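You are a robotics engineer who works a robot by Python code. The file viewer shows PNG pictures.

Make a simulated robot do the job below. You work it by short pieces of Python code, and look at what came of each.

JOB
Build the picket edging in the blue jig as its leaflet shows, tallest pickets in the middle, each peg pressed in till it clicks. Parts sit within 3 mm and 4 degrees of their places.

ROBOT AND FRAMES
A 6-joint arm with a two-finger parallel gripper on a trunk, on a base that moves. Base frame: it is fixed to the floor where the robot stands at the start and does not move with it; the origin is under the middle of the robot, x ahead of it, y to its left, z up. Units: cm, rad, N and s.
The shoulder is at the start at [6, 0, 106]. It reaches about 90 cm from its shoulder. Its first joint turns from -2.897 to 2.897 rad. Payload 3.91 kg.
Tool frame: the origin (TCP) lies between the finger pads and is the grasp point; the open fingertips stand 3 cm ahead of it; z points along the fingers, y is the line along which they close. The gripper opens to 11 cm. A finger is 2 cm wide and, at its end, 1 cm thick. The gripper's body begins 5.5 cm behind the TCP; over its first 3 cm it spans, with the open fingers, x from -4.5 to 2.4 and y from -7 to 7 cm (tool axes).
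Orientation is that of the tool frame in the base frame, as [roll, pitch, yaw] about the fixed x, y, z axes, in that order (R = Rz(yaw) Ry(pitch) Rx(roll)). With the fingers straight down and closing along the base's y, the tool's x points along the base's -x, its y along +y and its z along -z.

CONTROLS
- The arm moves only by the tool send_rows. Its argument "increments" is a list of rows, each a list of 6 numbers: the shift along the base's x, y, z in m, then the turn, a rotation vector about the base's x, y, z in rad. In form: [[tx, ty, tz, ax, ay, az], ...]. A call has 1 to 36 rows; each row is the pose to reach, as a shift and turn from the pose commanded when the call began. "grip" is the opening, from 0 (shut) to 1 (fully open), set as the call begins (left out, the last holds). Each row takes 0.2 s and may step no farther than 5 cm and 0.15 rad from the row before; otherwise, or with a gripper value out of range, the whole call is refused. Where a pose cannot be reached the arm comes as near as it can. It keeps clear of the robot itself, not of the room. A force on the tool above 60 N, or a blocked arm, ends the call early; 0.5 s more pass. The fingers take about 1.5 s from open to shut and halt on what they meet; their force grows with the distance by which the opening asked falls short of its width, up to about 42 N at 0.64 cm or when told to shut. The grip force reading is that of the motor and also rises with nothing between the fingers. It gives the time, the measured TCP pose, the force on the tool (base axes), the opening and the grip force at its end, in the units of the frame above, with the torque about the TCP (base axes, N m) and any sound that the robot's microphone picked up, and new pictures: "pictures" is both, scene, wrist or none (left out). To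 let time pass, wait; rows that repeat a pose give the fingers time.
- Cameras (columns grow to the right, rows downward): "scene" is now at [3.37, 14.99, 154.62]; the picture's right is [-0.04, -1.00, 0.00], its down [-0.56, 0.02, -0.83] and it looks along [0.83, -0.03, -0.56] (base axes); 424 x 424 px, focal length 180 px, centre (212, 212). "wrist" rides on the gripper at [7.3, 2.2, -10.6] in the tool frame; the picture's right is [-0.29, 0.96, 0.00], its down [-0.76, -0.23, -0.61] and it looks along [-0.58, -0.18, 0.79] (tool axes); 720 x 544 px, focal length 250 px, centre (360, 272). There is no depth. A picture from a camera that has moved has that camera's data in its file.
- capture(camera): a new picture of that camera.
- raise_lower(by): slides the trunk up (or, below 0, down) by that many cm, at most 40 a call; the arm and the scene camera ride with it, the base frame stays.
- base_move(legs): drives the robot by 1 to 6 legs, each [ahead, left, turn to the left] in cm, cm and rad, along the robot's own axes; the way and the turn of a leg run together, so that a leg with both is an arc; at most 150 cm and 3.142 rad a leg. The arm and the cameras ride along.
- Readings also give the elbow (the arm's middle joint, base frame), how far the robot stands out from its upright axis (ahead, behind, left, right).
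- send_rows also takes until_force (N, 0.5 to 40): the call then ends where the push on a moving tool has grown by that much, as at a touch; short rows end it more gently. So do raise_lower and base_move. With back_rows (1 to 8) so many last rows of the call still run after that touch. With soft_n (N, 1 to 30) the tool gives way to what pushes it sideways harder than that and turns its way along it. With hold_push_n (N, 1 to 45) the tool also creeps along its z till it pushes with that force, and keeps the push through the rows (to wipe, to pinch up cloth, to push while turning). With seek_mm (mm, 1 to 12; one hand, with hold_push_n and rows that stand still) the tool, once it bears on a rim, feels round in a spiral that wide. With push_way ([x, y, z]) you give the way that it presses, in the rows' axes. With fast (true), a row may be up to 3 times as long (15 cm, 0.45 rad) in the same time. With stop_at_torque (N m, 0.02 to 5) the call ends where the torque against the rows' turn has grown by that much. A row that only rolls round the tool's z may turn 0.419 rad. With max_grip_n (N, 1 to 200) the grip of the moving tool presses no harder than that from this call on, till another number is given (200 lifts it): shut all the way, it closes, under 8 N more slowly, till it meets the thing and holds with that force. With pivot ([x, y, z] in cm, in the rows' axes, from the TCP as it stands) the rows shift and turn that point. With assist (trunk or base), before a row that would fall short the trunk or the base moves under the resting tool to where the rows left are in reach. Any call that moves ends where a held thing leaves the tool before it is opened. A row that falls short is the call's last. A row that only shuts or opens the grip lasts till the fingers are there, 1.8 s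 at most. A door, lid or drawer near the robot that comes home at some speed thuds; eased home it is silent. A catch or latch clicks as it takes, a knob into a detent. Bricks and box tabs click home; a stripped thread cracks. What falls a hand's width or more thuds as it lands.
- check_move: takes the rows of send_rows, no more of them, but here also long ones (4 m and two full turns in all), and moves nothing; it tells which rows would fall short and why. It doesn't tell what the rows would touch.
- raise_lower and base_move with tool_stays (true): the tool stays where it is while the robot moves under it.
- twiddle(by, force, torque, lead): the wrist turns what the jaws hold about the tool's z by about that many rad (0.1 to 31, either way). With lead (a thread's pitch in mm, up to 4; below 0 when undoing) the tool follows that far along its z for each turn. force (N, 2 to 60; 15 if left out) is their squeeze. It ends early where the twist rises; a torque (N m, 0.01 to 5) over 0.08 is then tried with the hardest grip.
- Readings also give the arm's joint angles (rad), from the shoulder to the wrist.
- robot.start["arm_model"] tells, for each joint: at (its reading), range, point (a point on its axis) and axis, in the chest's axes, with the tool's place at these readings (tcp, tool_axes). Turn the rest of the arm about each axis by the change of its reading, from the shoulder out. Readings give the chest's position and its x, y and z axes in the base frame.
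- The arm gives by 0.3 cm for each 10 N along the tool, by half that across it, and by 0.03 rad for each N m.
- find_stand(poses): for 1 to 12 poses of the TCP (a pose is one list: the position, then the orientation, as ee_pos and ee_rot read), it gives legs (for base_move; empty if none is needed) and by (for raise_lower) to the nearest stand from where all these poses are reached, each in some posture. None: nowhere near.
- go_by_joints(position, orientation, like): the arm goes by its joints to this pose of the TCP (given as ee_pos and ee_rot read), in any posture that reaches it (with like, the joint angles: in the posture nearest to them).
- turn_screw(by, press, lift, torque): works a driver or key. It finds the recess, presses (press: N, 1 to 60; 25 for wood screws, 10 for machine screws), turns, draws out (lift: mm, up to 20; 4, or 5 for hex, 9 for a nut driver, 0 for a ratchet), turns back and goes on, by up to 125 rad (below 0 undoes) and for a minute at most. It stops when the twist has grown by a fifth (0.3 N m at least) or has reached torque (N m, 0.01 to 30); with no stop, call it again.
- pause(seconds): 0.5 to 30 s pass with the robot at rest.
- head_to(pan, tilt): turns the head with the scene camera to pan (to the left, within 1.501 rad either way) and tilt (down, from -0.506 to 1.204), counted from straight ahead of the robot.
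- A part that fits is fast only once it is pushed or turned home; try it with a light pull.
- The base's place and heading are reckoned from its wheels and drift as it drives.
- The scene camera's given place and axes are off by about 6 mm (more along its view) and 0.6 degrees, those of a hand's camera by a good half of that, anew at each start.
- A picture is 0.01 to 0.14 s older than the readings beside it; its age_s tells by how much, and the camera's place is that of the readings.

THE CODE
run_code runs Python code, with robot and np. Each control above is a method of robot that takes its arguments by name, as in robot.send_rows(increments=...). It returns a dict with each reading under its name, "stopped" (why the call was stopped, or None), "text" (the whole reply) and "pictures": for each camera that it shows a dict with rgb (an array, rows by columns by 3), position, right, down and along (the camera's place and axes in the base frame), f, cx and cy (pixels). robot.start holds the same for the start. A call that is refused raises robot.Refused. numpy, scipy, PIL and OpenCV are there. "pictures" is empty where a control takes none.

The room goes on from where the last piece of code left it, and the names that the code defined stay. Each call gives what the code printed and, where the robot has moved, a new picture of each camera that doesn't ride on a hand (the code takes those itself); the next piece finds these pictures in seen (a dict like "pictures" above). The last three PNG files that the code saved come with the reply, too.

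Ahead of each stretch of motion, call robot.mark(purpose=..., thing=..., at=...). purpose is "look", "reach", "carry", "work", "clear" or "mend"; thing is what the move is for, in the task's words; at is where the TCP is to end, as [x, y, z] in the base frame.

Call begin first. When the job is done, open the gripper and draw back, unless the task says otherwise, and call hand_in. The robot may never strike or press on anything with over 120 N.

Request:
begin()

```text
The code runs in /workdir/runs/start0.
time_s: 0.0
ee_pos: [37.5, -13.22, 115.19]
ee_rot: [-3.141, 0.0, -3.141]
contact_force: [-1.0, 0.1, -0.4]
torque: [0.03, 0.0, -0.03]
finger_gap: 11.01
grasp_force: 0.0
joint angles: [0.4, 0.113, 0.0, 1.573, 0.0, 1.457, -0.4]
elbow: [7.05, -0.3, 142.73]
trunk travel left (down, up): [-50.0, 9.0]
robot x, y, heading: [-0.23, -0.04, 0.003]
stands out: [42.6, 29.6, 29.6, 29.6]
chest position: [-0.03, -0.03, 105.89]
chest axes: [[1.0, 0.0, -0.0002], [0.0, 1.0, -0.0002], [0.0002, 0.0002, 1.0]]
head pan, tilt: [-0.035, 0.593]
at 0 s; pictures: scene
```

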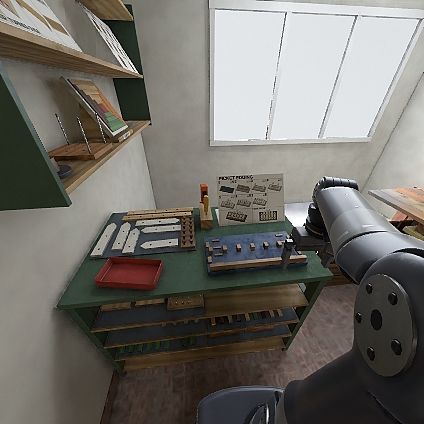

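```python
import numpy as np, cv2
from PIL import Image
print(robot.start.keys())
print(robot.start['arm_model'])
r=robot.capture(camera='scene'); p=r['pictures']['scene']
print({k:v for k,v in p.items() if k!='rgb'})
Image.fromarray(p['rgb']).crop((40,150,360,330)).resize((1600,900),Image.BICUBIC).save('s.png')
r=robot.capture(camera='wrist'); p=r['pictures']['wrist']
print({k:v for k,v in p.items() if k!='rgb'})
Image.fromarray(p['rgb']).resize((1440,1088),Image.BICUBIC).save('w.png')
```

```text
dict_keys(['stopped', 'text', 'time_s', 'ee_pos', 'ee_rot', 'contact_force', 'torque', 'finger_gap', 'grasp_force', 'joint angles', 'elbow', 'trunk travel left (down, up)', 'robot x, y, heading', 'stands out', 'chest position', 'chest axes', 'head pan, tilt', 'pictures', 'arm_model'])
{'at': [0.39898, 0.11275, 0.0, 1.57219, 0.0, 1.45665, -0.39898], 'range': [[-2.86234, 2.86234], [-1.46608, 2.05949], [0.0, 0.0], [0.03491, 2.6529], [-2.86234, 2.86234], [-2.00713, 2.00713], [-3.00197, 3.00197]], 'point': [[5.98, -0.02, -16.55], [5.98, -0.02, 0.02], [7.11, -0.5, 10.87], [6.99, -0.47, 36.52], [16.52, -4.48, 32.32], [37.44, -13.3, 29.72], [37.44, -13.3, 22.72]], 'axis': [[0.0002, 0.0002, -1.0], [0.3885, 0.9214, 0.0003], [0.0, 0.0, 0.0], [0.3885, 0.9214, 0.0003], [0.9155, -0.386, -0.1138], [0.3885, 0.9214, 0.0002], [0.0002, 0.0002, -1.0]], 'slides': [False, False, False, False, False, False, False], 'tcp': [37.44, -13.3, 9.22], 'tool_axes': [[-1.0, 0.0, -0.0002], [0.0, 1.0, 0.0002], [0.0002, 0.0002, -1.0]]}
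{'position': array([  3.37,  14.99, 154.62]), 'right': array([-3.550e-02, -9.994e-01,  2.000e-04]), 'down': array([-0.5596,  0.0197, -0.8285]), 'along': array([ 0.828 , -0.0296, -0.56  ]), 'f': 179.5, 'cx': 212.0, 'cy': 212.0, 'age_s': 0.114}
{'position': array([ 30.05, -10.99, 125.67]), 'right': array([ 2.897e-01,  9.572e-01, -7.000e-04]), 'down': array([ 0.76  , -0.2297,  0.608 ]), 'along': array([ 0.5817, -0.1766, -0.794 ]), 'f': 249.6, 'cx': 360.0, 'cy': 272.0, 'age_s': 0.124}
at 0 s; pictures: s.png, w.png
```

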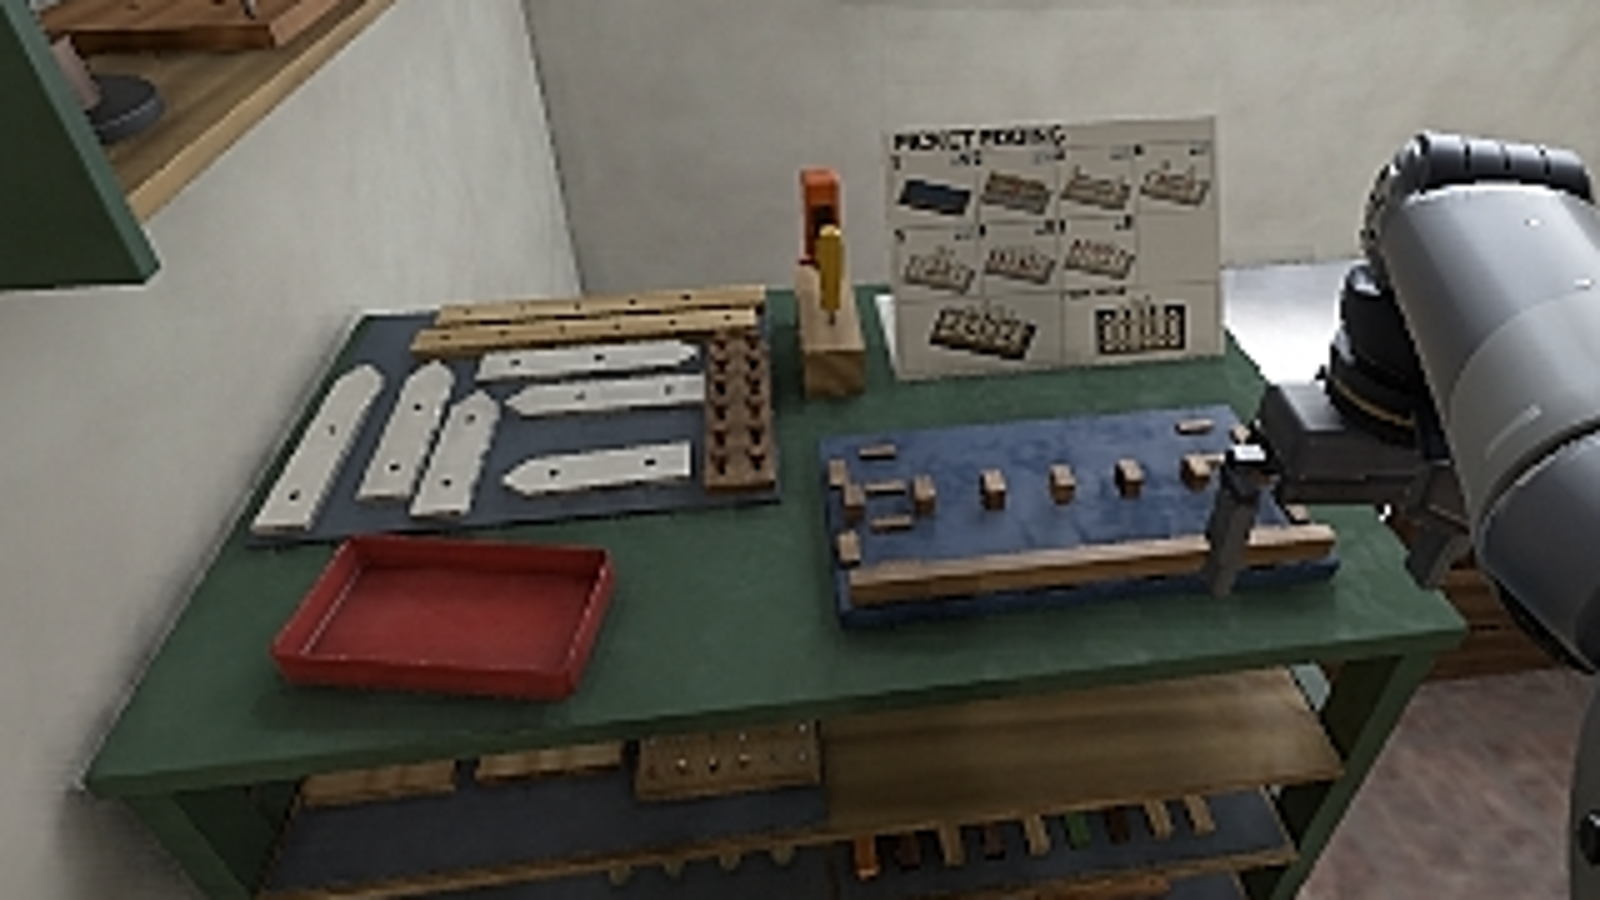

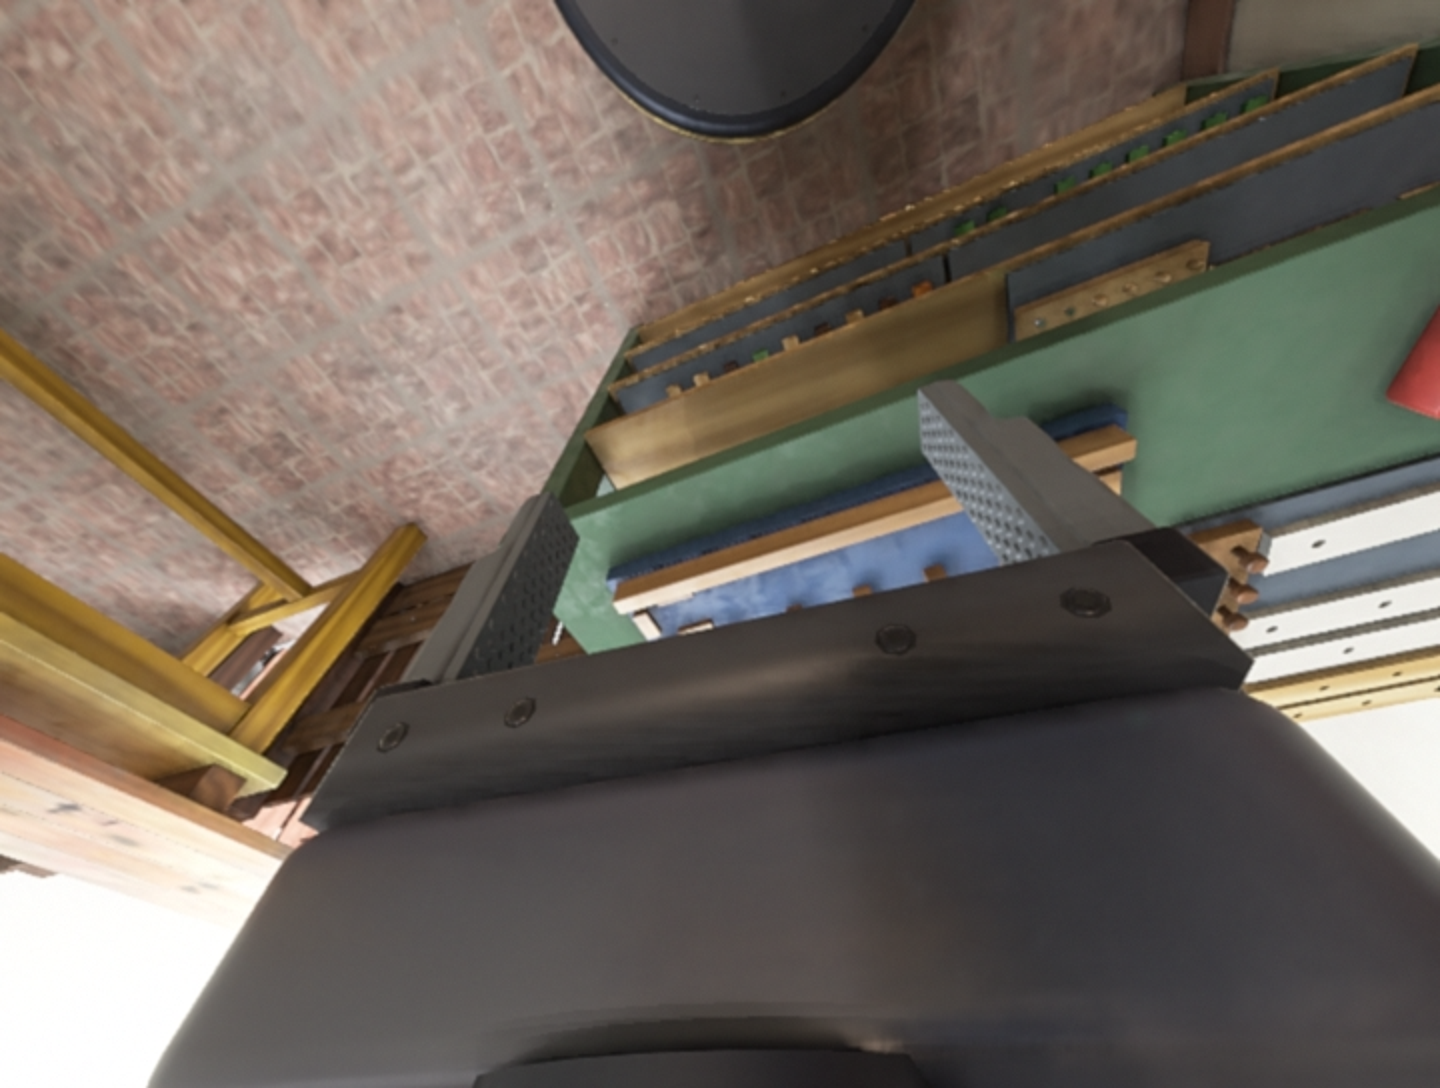

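```python
from scipy.spatial.transform import Rotation as Rot
def ray(p,u,v):
    d=p['along']+p['right']*(u-p['cx'])/p['f']+p['down']*(v-p['cy'])/p['f']
    return d/np.linalg.norm(d)
def onz(p,u,v,z):
    d=ray(p,u,v); return p['position']+d*(z-p['position'][2])/d[2]
def tri(obs):
    A=np.zeros((3,3));b=np.zeros(3)
    for p,u,v in obs:
        d=ray(p,u,v);M=np.eye(3)-np.outer(d,d);A+=M;b+=M@p['position']
    X=np.linalg.solve(A,b)
    return X,[np.linalg.norm(np.cross(X-p['position'],ray(p,u,v))) for p,u,v in obs]
def proj(p,X):
    d=np.asarray(X,float)-p['position']; z=d@p['along']
    return np.stack([p['cx']+p['f']*(d@p['right'])/z, p['cy']+p['f']*(d@p['down'])/z],-1)
S0=robot.capture(camera='scene')['pictures']['scene']; W0=robot.capture(camera='wrist')['pictures']['wrist']
def sc(X,Y): return (S0,40+X/5,150+Y/5)
def wc(X,Y): return (W0,X/2,Y/2)
for n,a,b in [('bar L',sc(851,585),wc(1137,440)),('bar R',sc(1335,538),wc(615,600)),('jig FL bottom',sc(842,630),wc(1120,405)),('table FR',sc(1465,625),wc(560,508)),('picket hole',sc(651,462),wc(1318,544))]:
    print(n,tri([a,b]))
```

```text
bar L (array([54.67653265, 13.94880682, 91.30401698]), [np.float64(0.15804059926985822), np.float64(0.1580405992698952)])
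bar R (array([ 55.82174826, -28.32995832,  94.42346428]), [np.float64(0.25187023680093257), np.float64(0.251870236800949)])
jig FL bottom (array([53.5117998 , 14.85086809, 87.23935678]), [np.float64(0.4713286108878652), np.float64(0.47132861088785893)])
table FR (array([ 36.82434971, -20.76422975, 109.83153384]), [np.float64(1.7090013984217098), np.float64(1.7090013984217225)])
picket hole (array([73.60303326, 34.53442451, 88.3408431 ]), [np.float64(0.042216870022119574), np.float64(0.042216870022140224)])
at 0 s; pictures: none, as the robot has not moved
```

```python
def topview(p,z,x0,x1,y0,y1,s=10,grid=10,interp=cv2.INTER_CUBIC):
    # picture: up=+x, left=+y
    H=int((x1-x0)*s);Wd=int((y1-y0)*s)
    xs=x1-(np.arange(H)+.5)/s; ys=y1-(np.arange(Wd)+.5)/s
    X=np.stack([np.repeat(xs[:,None],Wd,1),np.repeat(ys[None],H,0),np.full((H,Wd),z)],-1)
    uv=proj(p,X)-0.5
    im=cv2.remap(p['rgb'],uv[...,0].astype('f4'),uv[...,1].astype('f4'),interp)
    im=np.ascontiguousarray(im)
    if grid:
        for x in np.arange(np.ceil(x0/grid)*grid,x1,grid):
            r_=int((x1-x)*s); cv2.line(im,(0,r_),(12,r_),(255,255,0),1); cv2.putText(im,'%g'%x,(14,r_+4),0,0.45,(255,255,0),1)
            for y in np.arange(np.ceil(y0/grid)*grid,y1,grid):
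                c_=int((y1-y)*s); cv2.drawMarker(im,(c_,r_),(255,255,0),cv2.MARKER_CROSS,5,1)
        for y in np.arange(np.ceil(y0/grid)*grid,y1,grid):
            c_=int((y1-y)*s); cv2.line(im,(c_,0),(c_,12),(255,255,0),1); cv2.putText(im,'%g'%y,(c_-10,26),0,0.45,(255,255,0),1)
    return im
Image.fromarray(topview(S0,87.5,30,125,-50,90,11)).save('t.png')
Image.fromarray(S0['rgb']).crop((210,168,292,230)).resize((82*14,62*14),Image.LANCZOS).save('l.png')
Image.fromarray(S0['rgb']).resize((1272,1272),Image.LANCZOS).save('s.png')
```

```text
at 0 s; pictures: t.png, l.png, s.png
```

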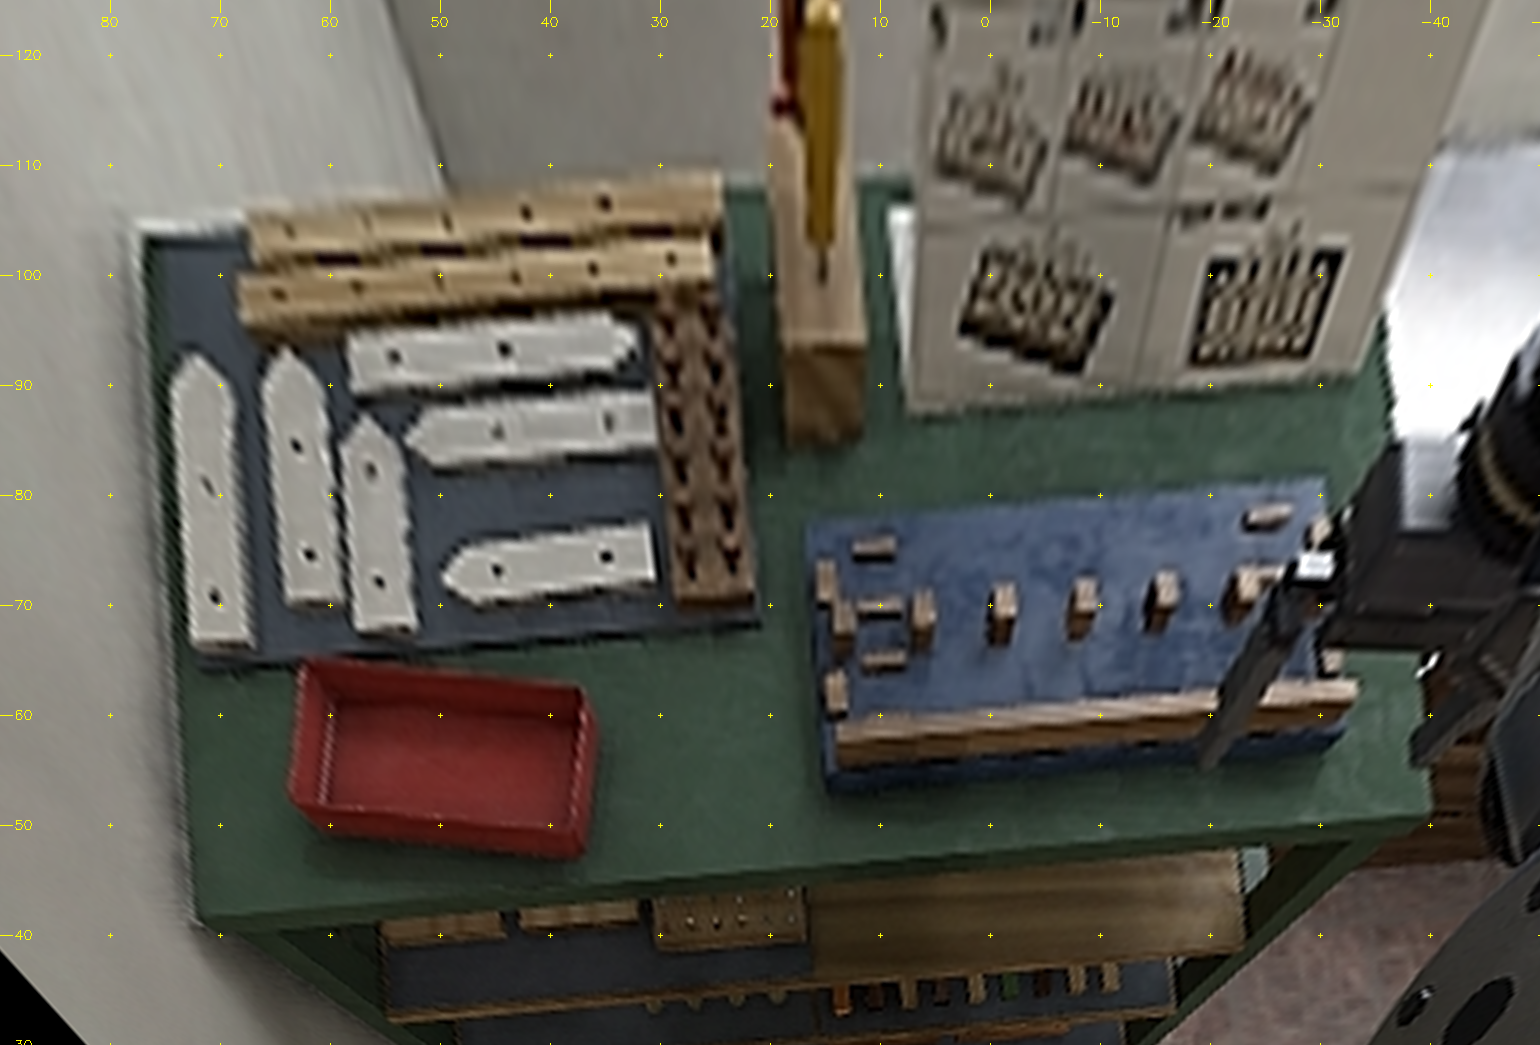

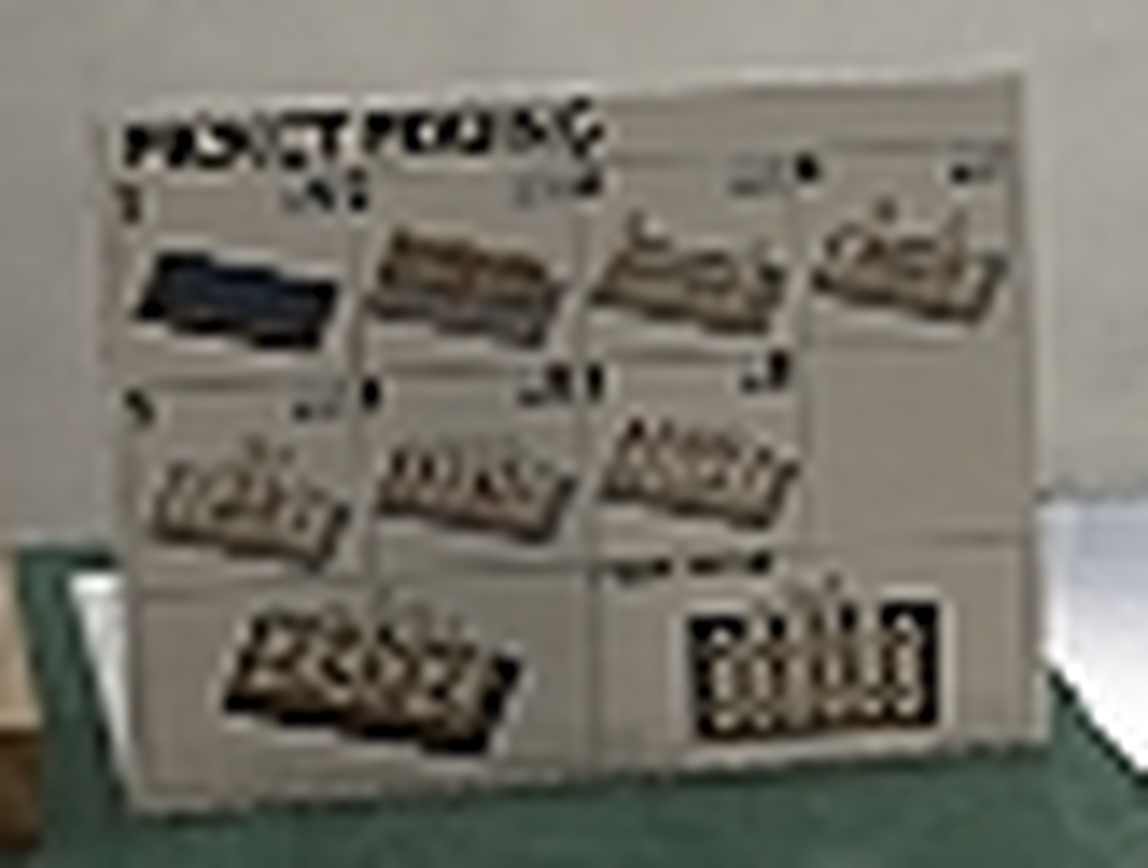

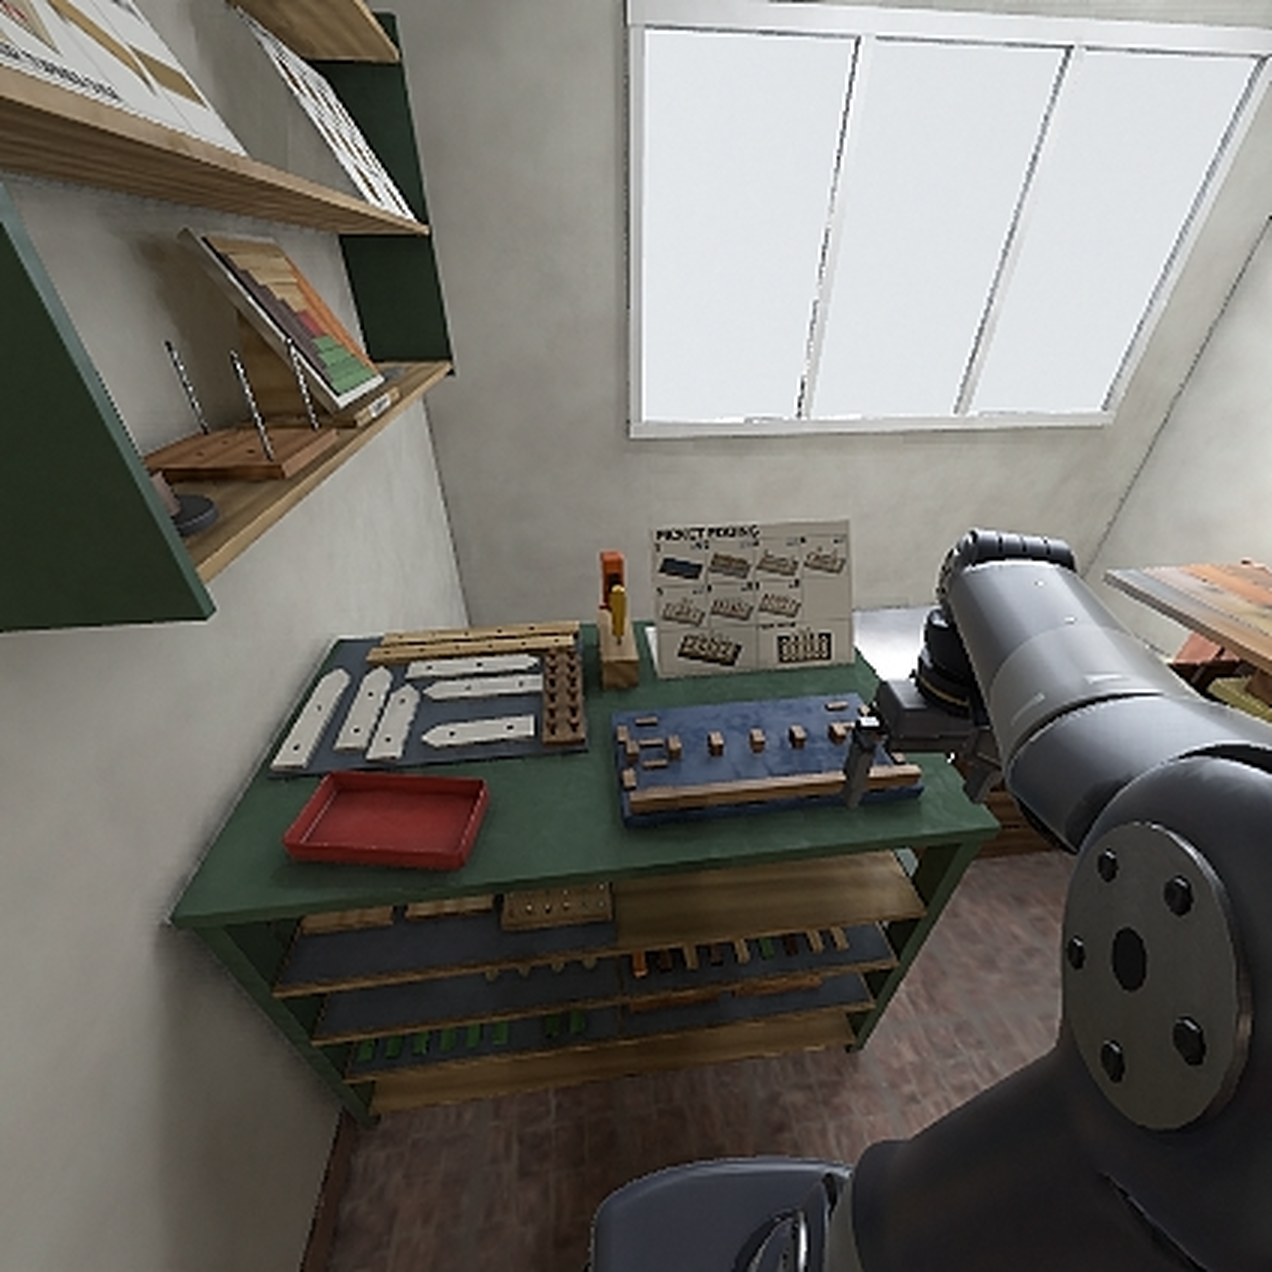

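```python
for n,(X,Y),z in [('leg R',(852,1052),0),('leg L',(372,1124),0),('top FL',(172,918),87),('top FR',(998,828),87),('top BL',(337,636),87),('wall/floor',(330,1170),0),('wall/floor2',(305,1265),0),('far wall floor',(860,610),0),('far wall floor2',(930,605),0)]:
    print(n,onz(S0,X/3,Y/3,z).round(1))
def rpy(yaw): # fingers down, tool yaw: yaw=0 -> start orientation
    return list((Rot.from_euler('z',yaw)*Rot.from_euler('xyz',[np.pi,0,np.pi])).as_euler('xyz'))
for P in [[101,46,91],[96,46,91],[101,30,91],[90,45,91],[78,70,91],[65,-8,93]]:
    for yaw in [np.pi/2]:
        try:
            r=robot.find_stand(poses=[P+rpy(yaw)]); print(P,r['text'])
        except Exception as e: print(P,e)
```

```text
leg R [ 52.5 -38.5   0. ]
leg L [43.3 71.4  0. ]
top FL [41.8 72.3 87. ]
top FR [ 51.2 -39.9  87. ]
top BL [105.7  78.4  87. ]
wall/floor [36.2 77.4  0. ]
wall/floor2 [23.2 76.5  0. ]
far wall floor [ 253.3 -117.7    0. ]
far wall floor2 [ 257.2 -159.     0. ]
[101, 46, 91] legs: None
by: None
[96, 46, 91] legs: None
by: None
[101, 30, 91] legs: None
by: None
[90, 45, 91] legs: None
by: None
[78, 70, 91] legs: [[52.5, 120.0, 0.0]]
by: 0.0
[65, -8, 93] legs: [[7.5, 0.0, 0.0]]
by: 0.0
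at 0 s; pictures: scene
```

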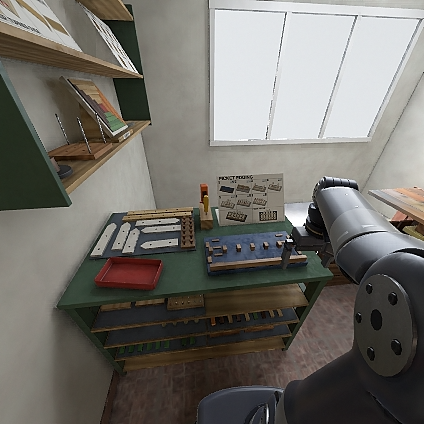

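```python
for x in [60,66,70,73,75,77,80]:
    r=robot.check_move(increments=[[(x-37.5)/100,0.1322,(91-115.19)/100,0,0,0]])
    print(x,r['text'])
print({k:v for k,v in r.items() if k not in('text','pictures')})
```

```text
60 every row is in reach
66 every row is in reach
70 every row is in reach
73 every row is in reach
75 every row is in reach
77 would fall short: row 1 (row 1: joint 3 at its end (1 is at the shoulder); short by 1.4 cm and 0.0 rad; no clear posture reaches the last pose from here; it does with the base 10.0 cm ahead and 0.0 to the left; it does with the tool turned by [0.367, -0.367, 0.0] rad about the base axes; with assist the robot looks for a place from which the rows are in reach)
80 would fall short: row 1 (row 1: joint 3 at its end (1 is at the shoulder); short by 5.3 cm and 0.0 rad; no clear posture reaches the last pose from here; it does with the base 10.0 cm ahead and 0.0 to the left; it does with the tool turned by [0.0, -0.524, 0.0] rad about the base axes; with assist the robot looks for a place from which the rows are in reach)
{'stopped': None, 'would fall short': 'row 1 (row 1: joint 3 at its end (1 is at the shoulder); short by 5.3 cm and 0.0 rad; no clear posture reaches the last pose from here; it does with the base 10.0 cm ahead and 0.0 to the left; it does with the tool turned by [0.0, -0.524, 0.0] rad about the base axes; with assist the robot looks for a place from which the rows are in reach)'}
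at 0 s; pictures: scene
```

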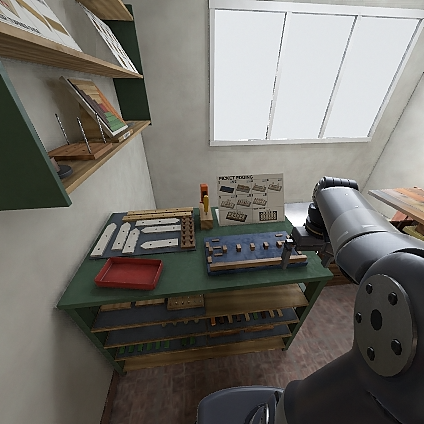

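```python
import pickle
ST={}
def upd(r):
    for k,v in r.items():
        if k not in('pictures',): ST[k]=v
    return r
upd(robot.start)
def pos(): return np.array(ST['ee_pos'],float)
def rot(): return Rot.from_euler('xyz',ST['ee_rot'])
R0=Rot.from_euler('xyz',[np.pi,0,np.pi])
def down(yaw): return Rot.from_euler('z',yaw)*R0
CAMP=np.array([7.3,2.2,-10.6])
_R=Rot.from_euler('xyz',robot.start['ee_rot'])
CAMP=_R.inv().apply(W0['position']-np.array(robot.start['ee_pos'])); CAMR=_R.inv().apply([W0['right'],W0['down'],W0['along']])
print(CAMP,CAMR)
def vcam(P,R):
    a=R.apply(CAMR); return dict(position=np.array(P)+R.apply(CAMP),right=a[0],down=a[1],along=a[2],f=249.6,cx=360.,cy=272.)
def plan(wps,step=4.0,astep=0.12,blend=3.0,ease=2,start=None):
    """wps: list of (pos,Rot or None). smooth path -> rows"""
    p0,r0=(pos(),rot()) if start is None else start
    Ps=[p0];Rs=[r0]
    for p,r_ in wps:
        Ps.append(np.array(p,float));Rs.append(Rs[-1] if r_ is None else r_)
    dp=[];dr=[]
    for i in range(len(Ps)-1):
        rv=(Rs[i+1]*Rs[i].inv()).as_rotvec()
        n=max(2,int(np.ceil(40*max(np.linalg.norm(Ps[i+1]-Ps[i])/step,np.linalg.norm(rv)/astep))))
        for t in np.arange(n)/n:
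            dp.append(Ps[i]+(Ps[i+1]-Ps[i])*t); dr.append((Rot.from_rotvec(rv*t)*Rs[i]).as_quat())
    dp.append(Ps[-1]);dr.append(Rs[-1].as_quat())
    dp=np.array(dp);dr=np.array(dr)
    for i in range(1,len(dr)):
        if dr[i]@dr[i-1]<0: dr[i]=-dr[i]
    N=len(dp); k=int(40*blend/step)
    if len(wps)>1 and k>0:
        sp=dp.copy();sr=dr.copy()
        for i in range(N):
            h=min(k,i,N-1-i); sp[i]=dp[i-h:i+h+1].mean(0); sr[i]=dr[i-h:i+h+1].mean(0)
        dp,dr=sp,sr
    L=(N-1)/40; n=int(np.ceil(L+ease))
    v=np.minimum(1,np.minimum((np.arange(n)+1)/(ease+1),(n-np.arange(n))/(ease+1))); s=np.cumsum(v)/v.sum()
    rows=[]
    for t in s:
        f=t*(N-1); i=min(int(f),N-2); a=f-i
        p=dp[i]*(1-a)+dp[i+1]*a; q=Rot.from_quat(dr[i]*(1-a)+dr[i+1]*a)
        rows.append([float(x) for x in list((p-p0)/100)+list((q*r0.inv()).as_rotvec())])
    return rows
def brief(r):
    print('t',r.get('time_s'),'pos',r.get('ee_pos'),'rot',r.get('ee_rot'),'F',r.get('contact_force'),'T',r.get('torque'),'gap',r.get('finger_gap'),'gf',r.get('grasp_force'),'stopped',r.get('stopped'))
    for l in r['text'].split('\n'):
        if not any(l.startswith(k) for k in ('time_s','ee_pos','ee_rot','contact_force','torque','finger_gap','grasp_force','joint angles','elbow','trunk travel','robot x','stands out','chest','head pan')): print('   ',l)
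def go(wps,step=4.0,astep=0.12,blend=3.0,ease=2,hold=0,check=True,**kw):
    rows=plan(wps,step,astep,blend,ease); rows+= [rows[-1]]*hold
    assert len(rows)<=36,len(rows)
    if check:
        c=robot.check_move(increments=rows)
        if 'every row is in reach' not in c['text']: raise RuntimeError(c['text'])
    r=upd(robot.send_rows(increments=rows,**kw)); brief(r); return r
def wrist(): return robot.capture(camera='wrist')['pictures']['wrist']
def scene(): return robot.capture(camera='scene')['pictures']['scene']
def show(p,name='w.png',s=2,box=None):
    im=Image.fromarray(p['rgb'])
    if box is not None: im=im.crop(box)
    im.resize((int(im.width*s),int(im.height*s)),Image.BICUBIC).save(name)
# leaflet corners for 15 deg lean
BY=np.radians(4.8); ex=np.array([np.cos(BY),np.sin(BY),0]); ey=np.array([-np.sin(BY),np.cos(BY),0])
bl=onz(S0,40+897/5,150+380/5,87); br=onz(S0,40+1226/5,150+355/5,87); print(bl,br,np.linalg.norm(bl-br))
for (X,Y),b in [((885,122),bl),((1217,116),br)]:
    d=ray(S0,40+X/5,150+Y/5); t=((b-S0['position'])@ey)/(d@ey); print(S0['position']+t*d)
Rl=Rot.from_euler('z',BY)*Rot.from_euler('y',-np.radians(62))*R0
Pl=np.array([76,-14,108.5]); v=vcam(Pl,Rl); print(v['position'])
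print(proj(v,np.array([bl,br,bl+[8,0.7,29],br+[8,0.7,29]])))
print(robot.check_move(increments=plan([(Pl,Rl)]))['text'])
```

```text
[  7.44867707   2.22820348 -10.48132239] [[-2.90267237e-01  9.57028387e-01  1.32813747e-04]
 [-7.59863734e-01 -2.30510669e-01 -6.07863494e-01]
 [-5.81595235e-01 -1.76474118e-01  7.94104727e-01]]
[88.12539075  7.4914685  87.        ] [ 91.6772172  -34.04679584  87.        ] 41.68984139850997
[101.34741407   8.60175282 114.52052436]
[106.869853   -32.77103457 112.45621995]
[ 63.10686925 -12.84662084 106.84389131]
[[559.47129179 -77.87188502]
 [141.55449177 104.53215898]
 [551.97554878 258.84588692]
 [262.12392357 322.34879432]]
every row is in reach
at 0 s; pictures: scene
```

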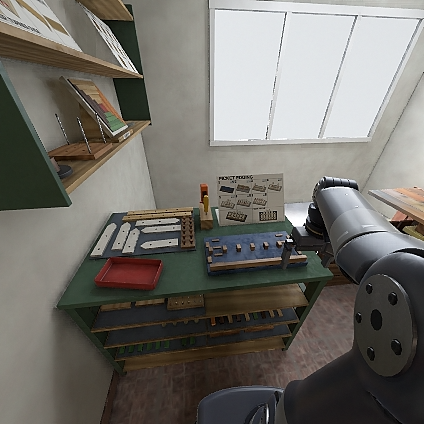

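```python
Rl=Rot.from_euler('z',BY)*Rot.from_euler('y',-np.radians(50))*R0
Pl=np.array([83.5,-14.5,111.5]); v=vcam(Pl,Rl); print(v['position'])
print(proj(v,np.array([bl,br,[102,8.6,113.5],[105.5,-32.8,113.5]])))
robot.mark(purpose='look',thing='leaflet',at=list(Pl))
r=go([(Pl,Rl)],step=4.5)
W1=wrist(); S1=scene(); show(W1)
```

```text
[ 70.54142392 -13.35211643 112.53124649]
[[ 598.22491288 -147.24335693]
 [ 121.5535176    76.78049531]
 [ 572.69079994  248.54939526]
 [ 257.8627135   318.79081504]]
t 3.8 pos [83.74, -14.72, 111.58] rot [-3.141, 0.867, -3.054] F [0.4, -0.2, -0.8] T [0.03, -0.02, 0.01] gap 11.01 gf 0.0 stopped None
    joints allow a turn about the tool's z of: [3.491, -2.443]
at 4 s; pictures: scene, w.png
```

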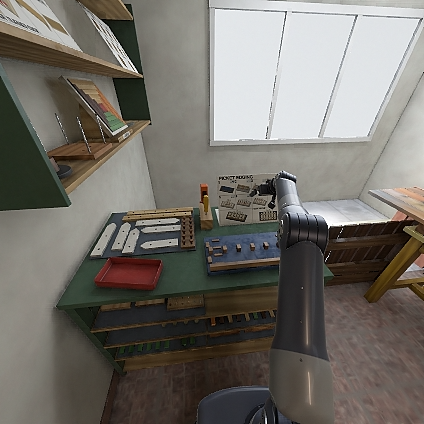

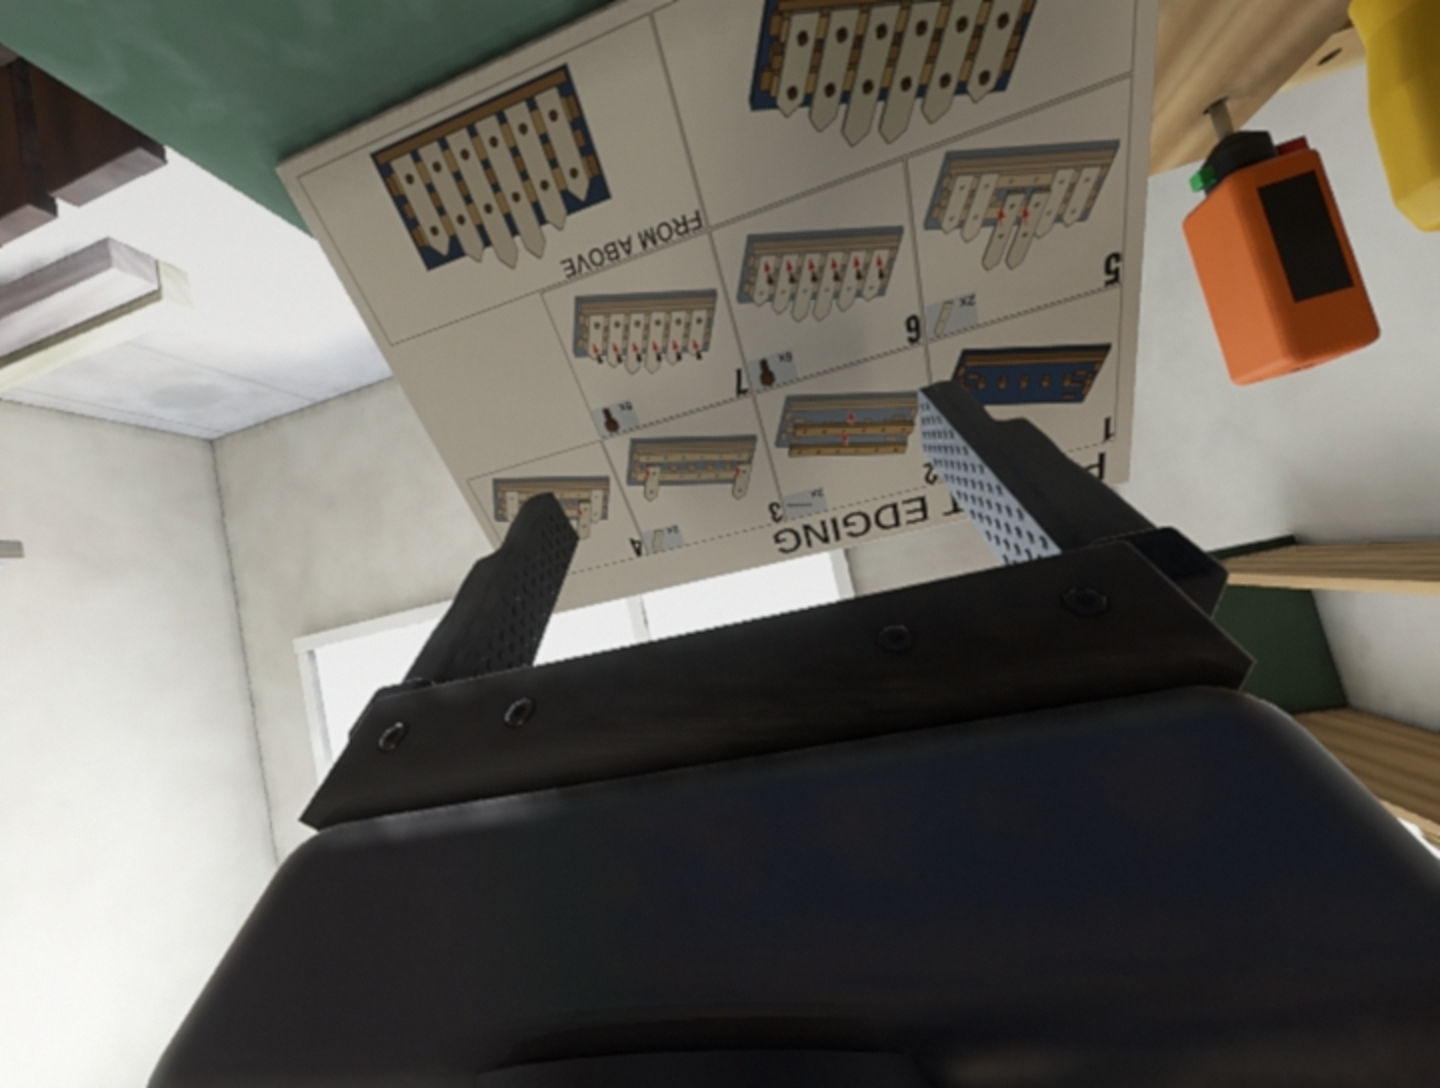

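```python
ims=np.mean([wrist()['rgb'].astype(float) for _ in range(6)],0)
# leaflet corners in wrist pic (2x coords): TL,TR,BR, and a point; use grid crossings
src=np.float32([[1128,480],[540,612],[277,163],[1160,-290]])/2
src=np.float32([[1113,440],[468,480],[298,175],[1131,75]])/2
# model via 3D plane instead
n_=np.cross(ey,np.array([102,8.6,113.5])-bl); up_=np.cross(n_,ey); up_/=np.linalg.norm(up_)
if up_[2]<0: up_=-up_
s=34; a=(np.arange(46*s)/s-2); b=(33-np.arange(35*s)/s)
X=bl-ey*a[None,:,None]+up_*b[:,None,None]
uv=proj(W1,X)-.5
im=cv2.remap(ims.astype('f4'),uv[...,0].astype('f4'),uv[...,1].astype('f4'),cv2.INTER_LANCZOS4)
Image.fromarray(np.clip(im*1.5,0,255).astype('u1')).save('l.png')
show(S1,'s.png',3)
```

```text
at 4 s; pictures: l.png, s.png
```

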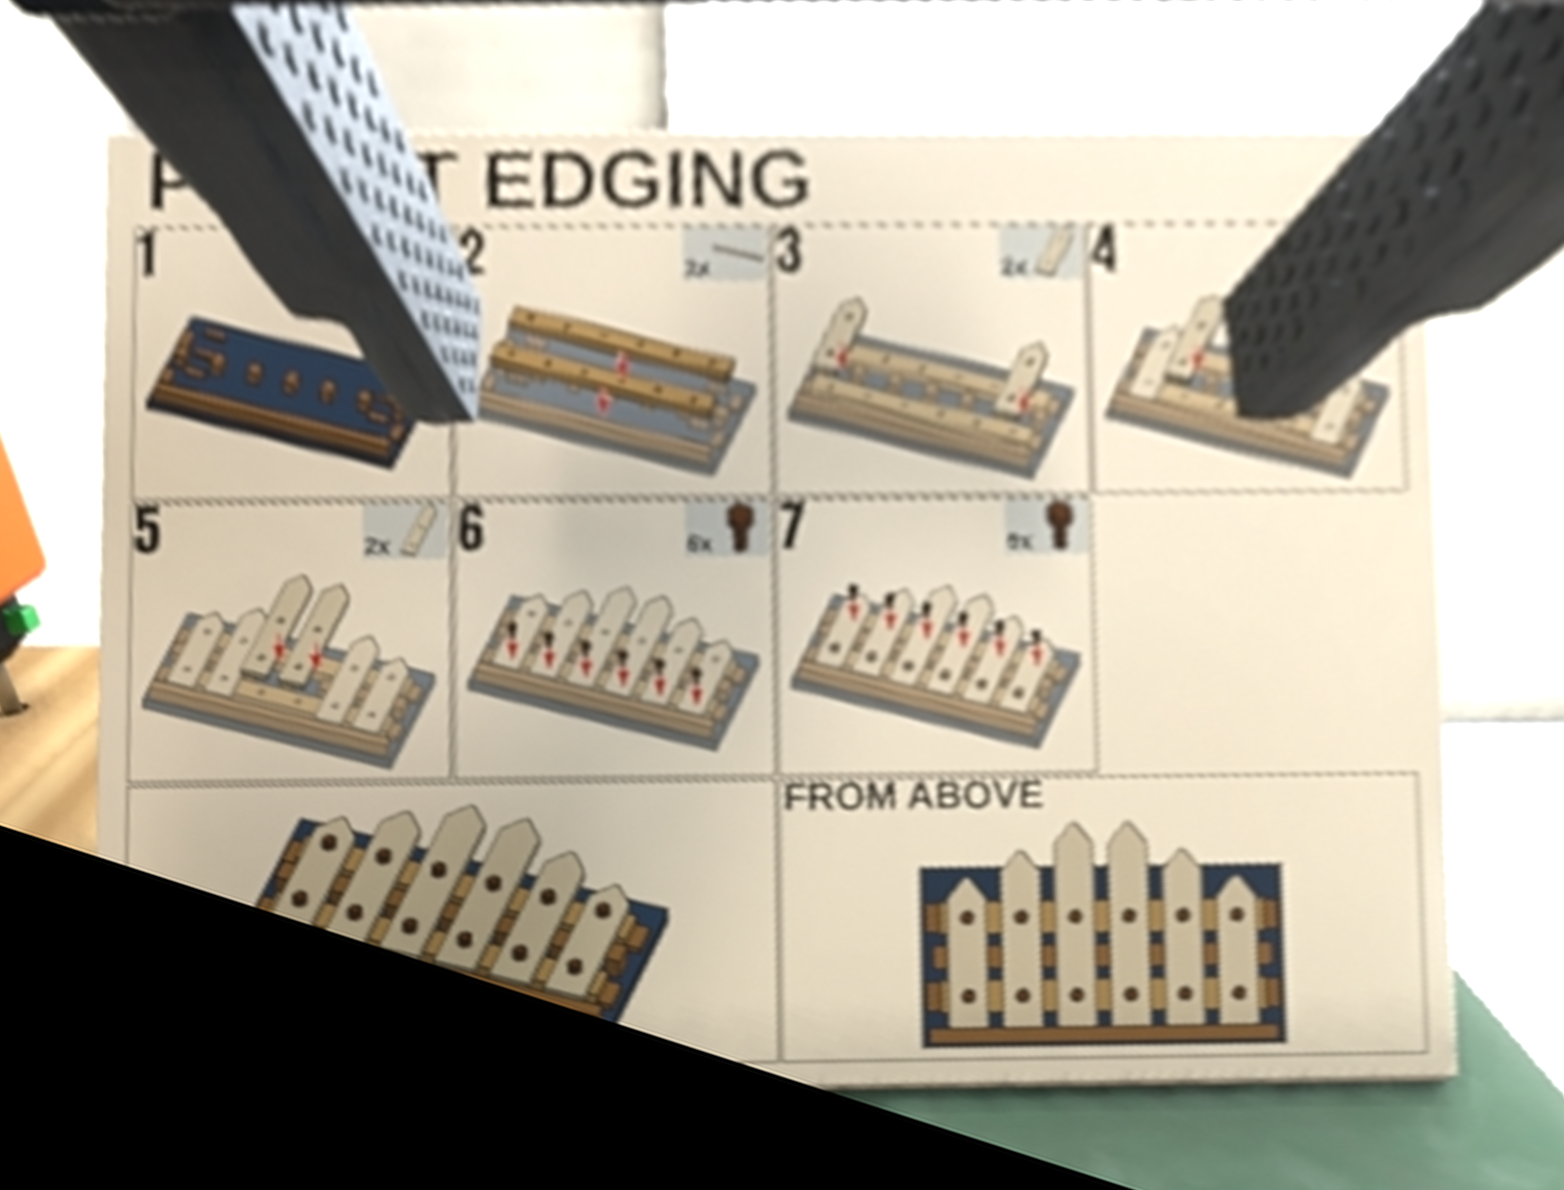

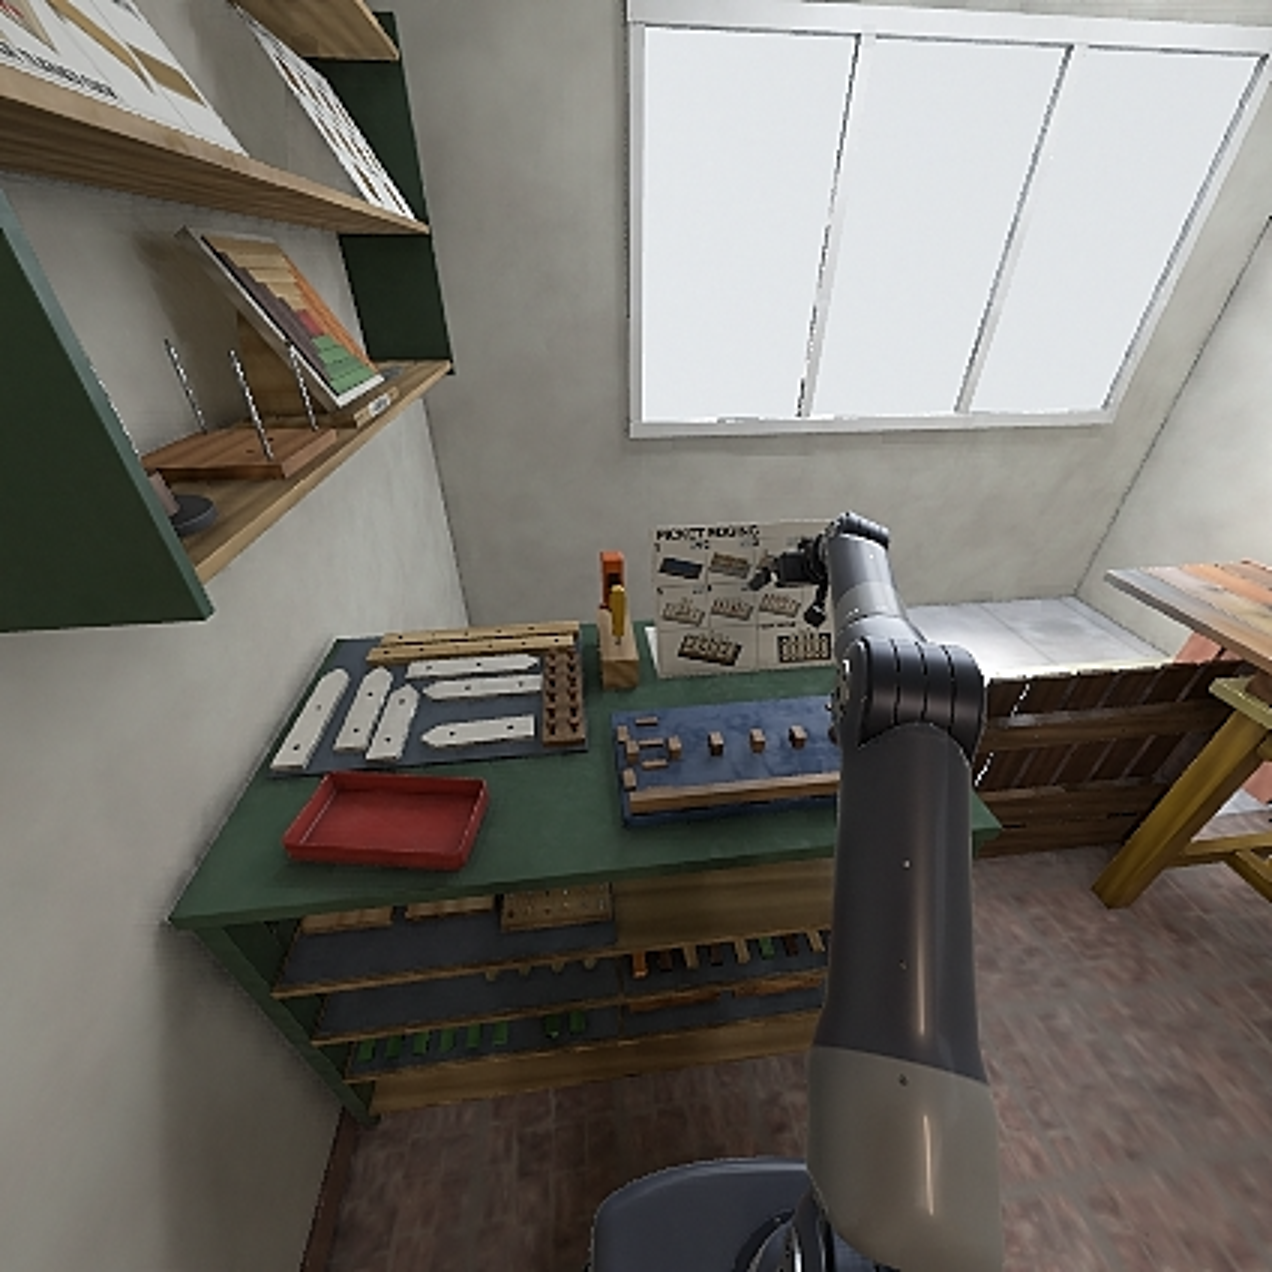

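```python
for n,(X,Y),z in [('fence bottom',(985,855),0),('fence bottom2',(1115,843),0),('trestle foot',(1105,905),0)]:
    print(n,onz(S1,X/3,Y/3,z).round(1))
show(W0,'w.png',4,(270,0,720,280))
show(S0,'s.png',6,(70,275,330,424))
```

```text
fence bottom [ 102.9 -100.3    0. ]
fence bottom2 [ 105.6 -145.3    0. ]
trestle foot [  85.5 -126.3    0. ]
at 4 s; pictures: w.png, s.png
```

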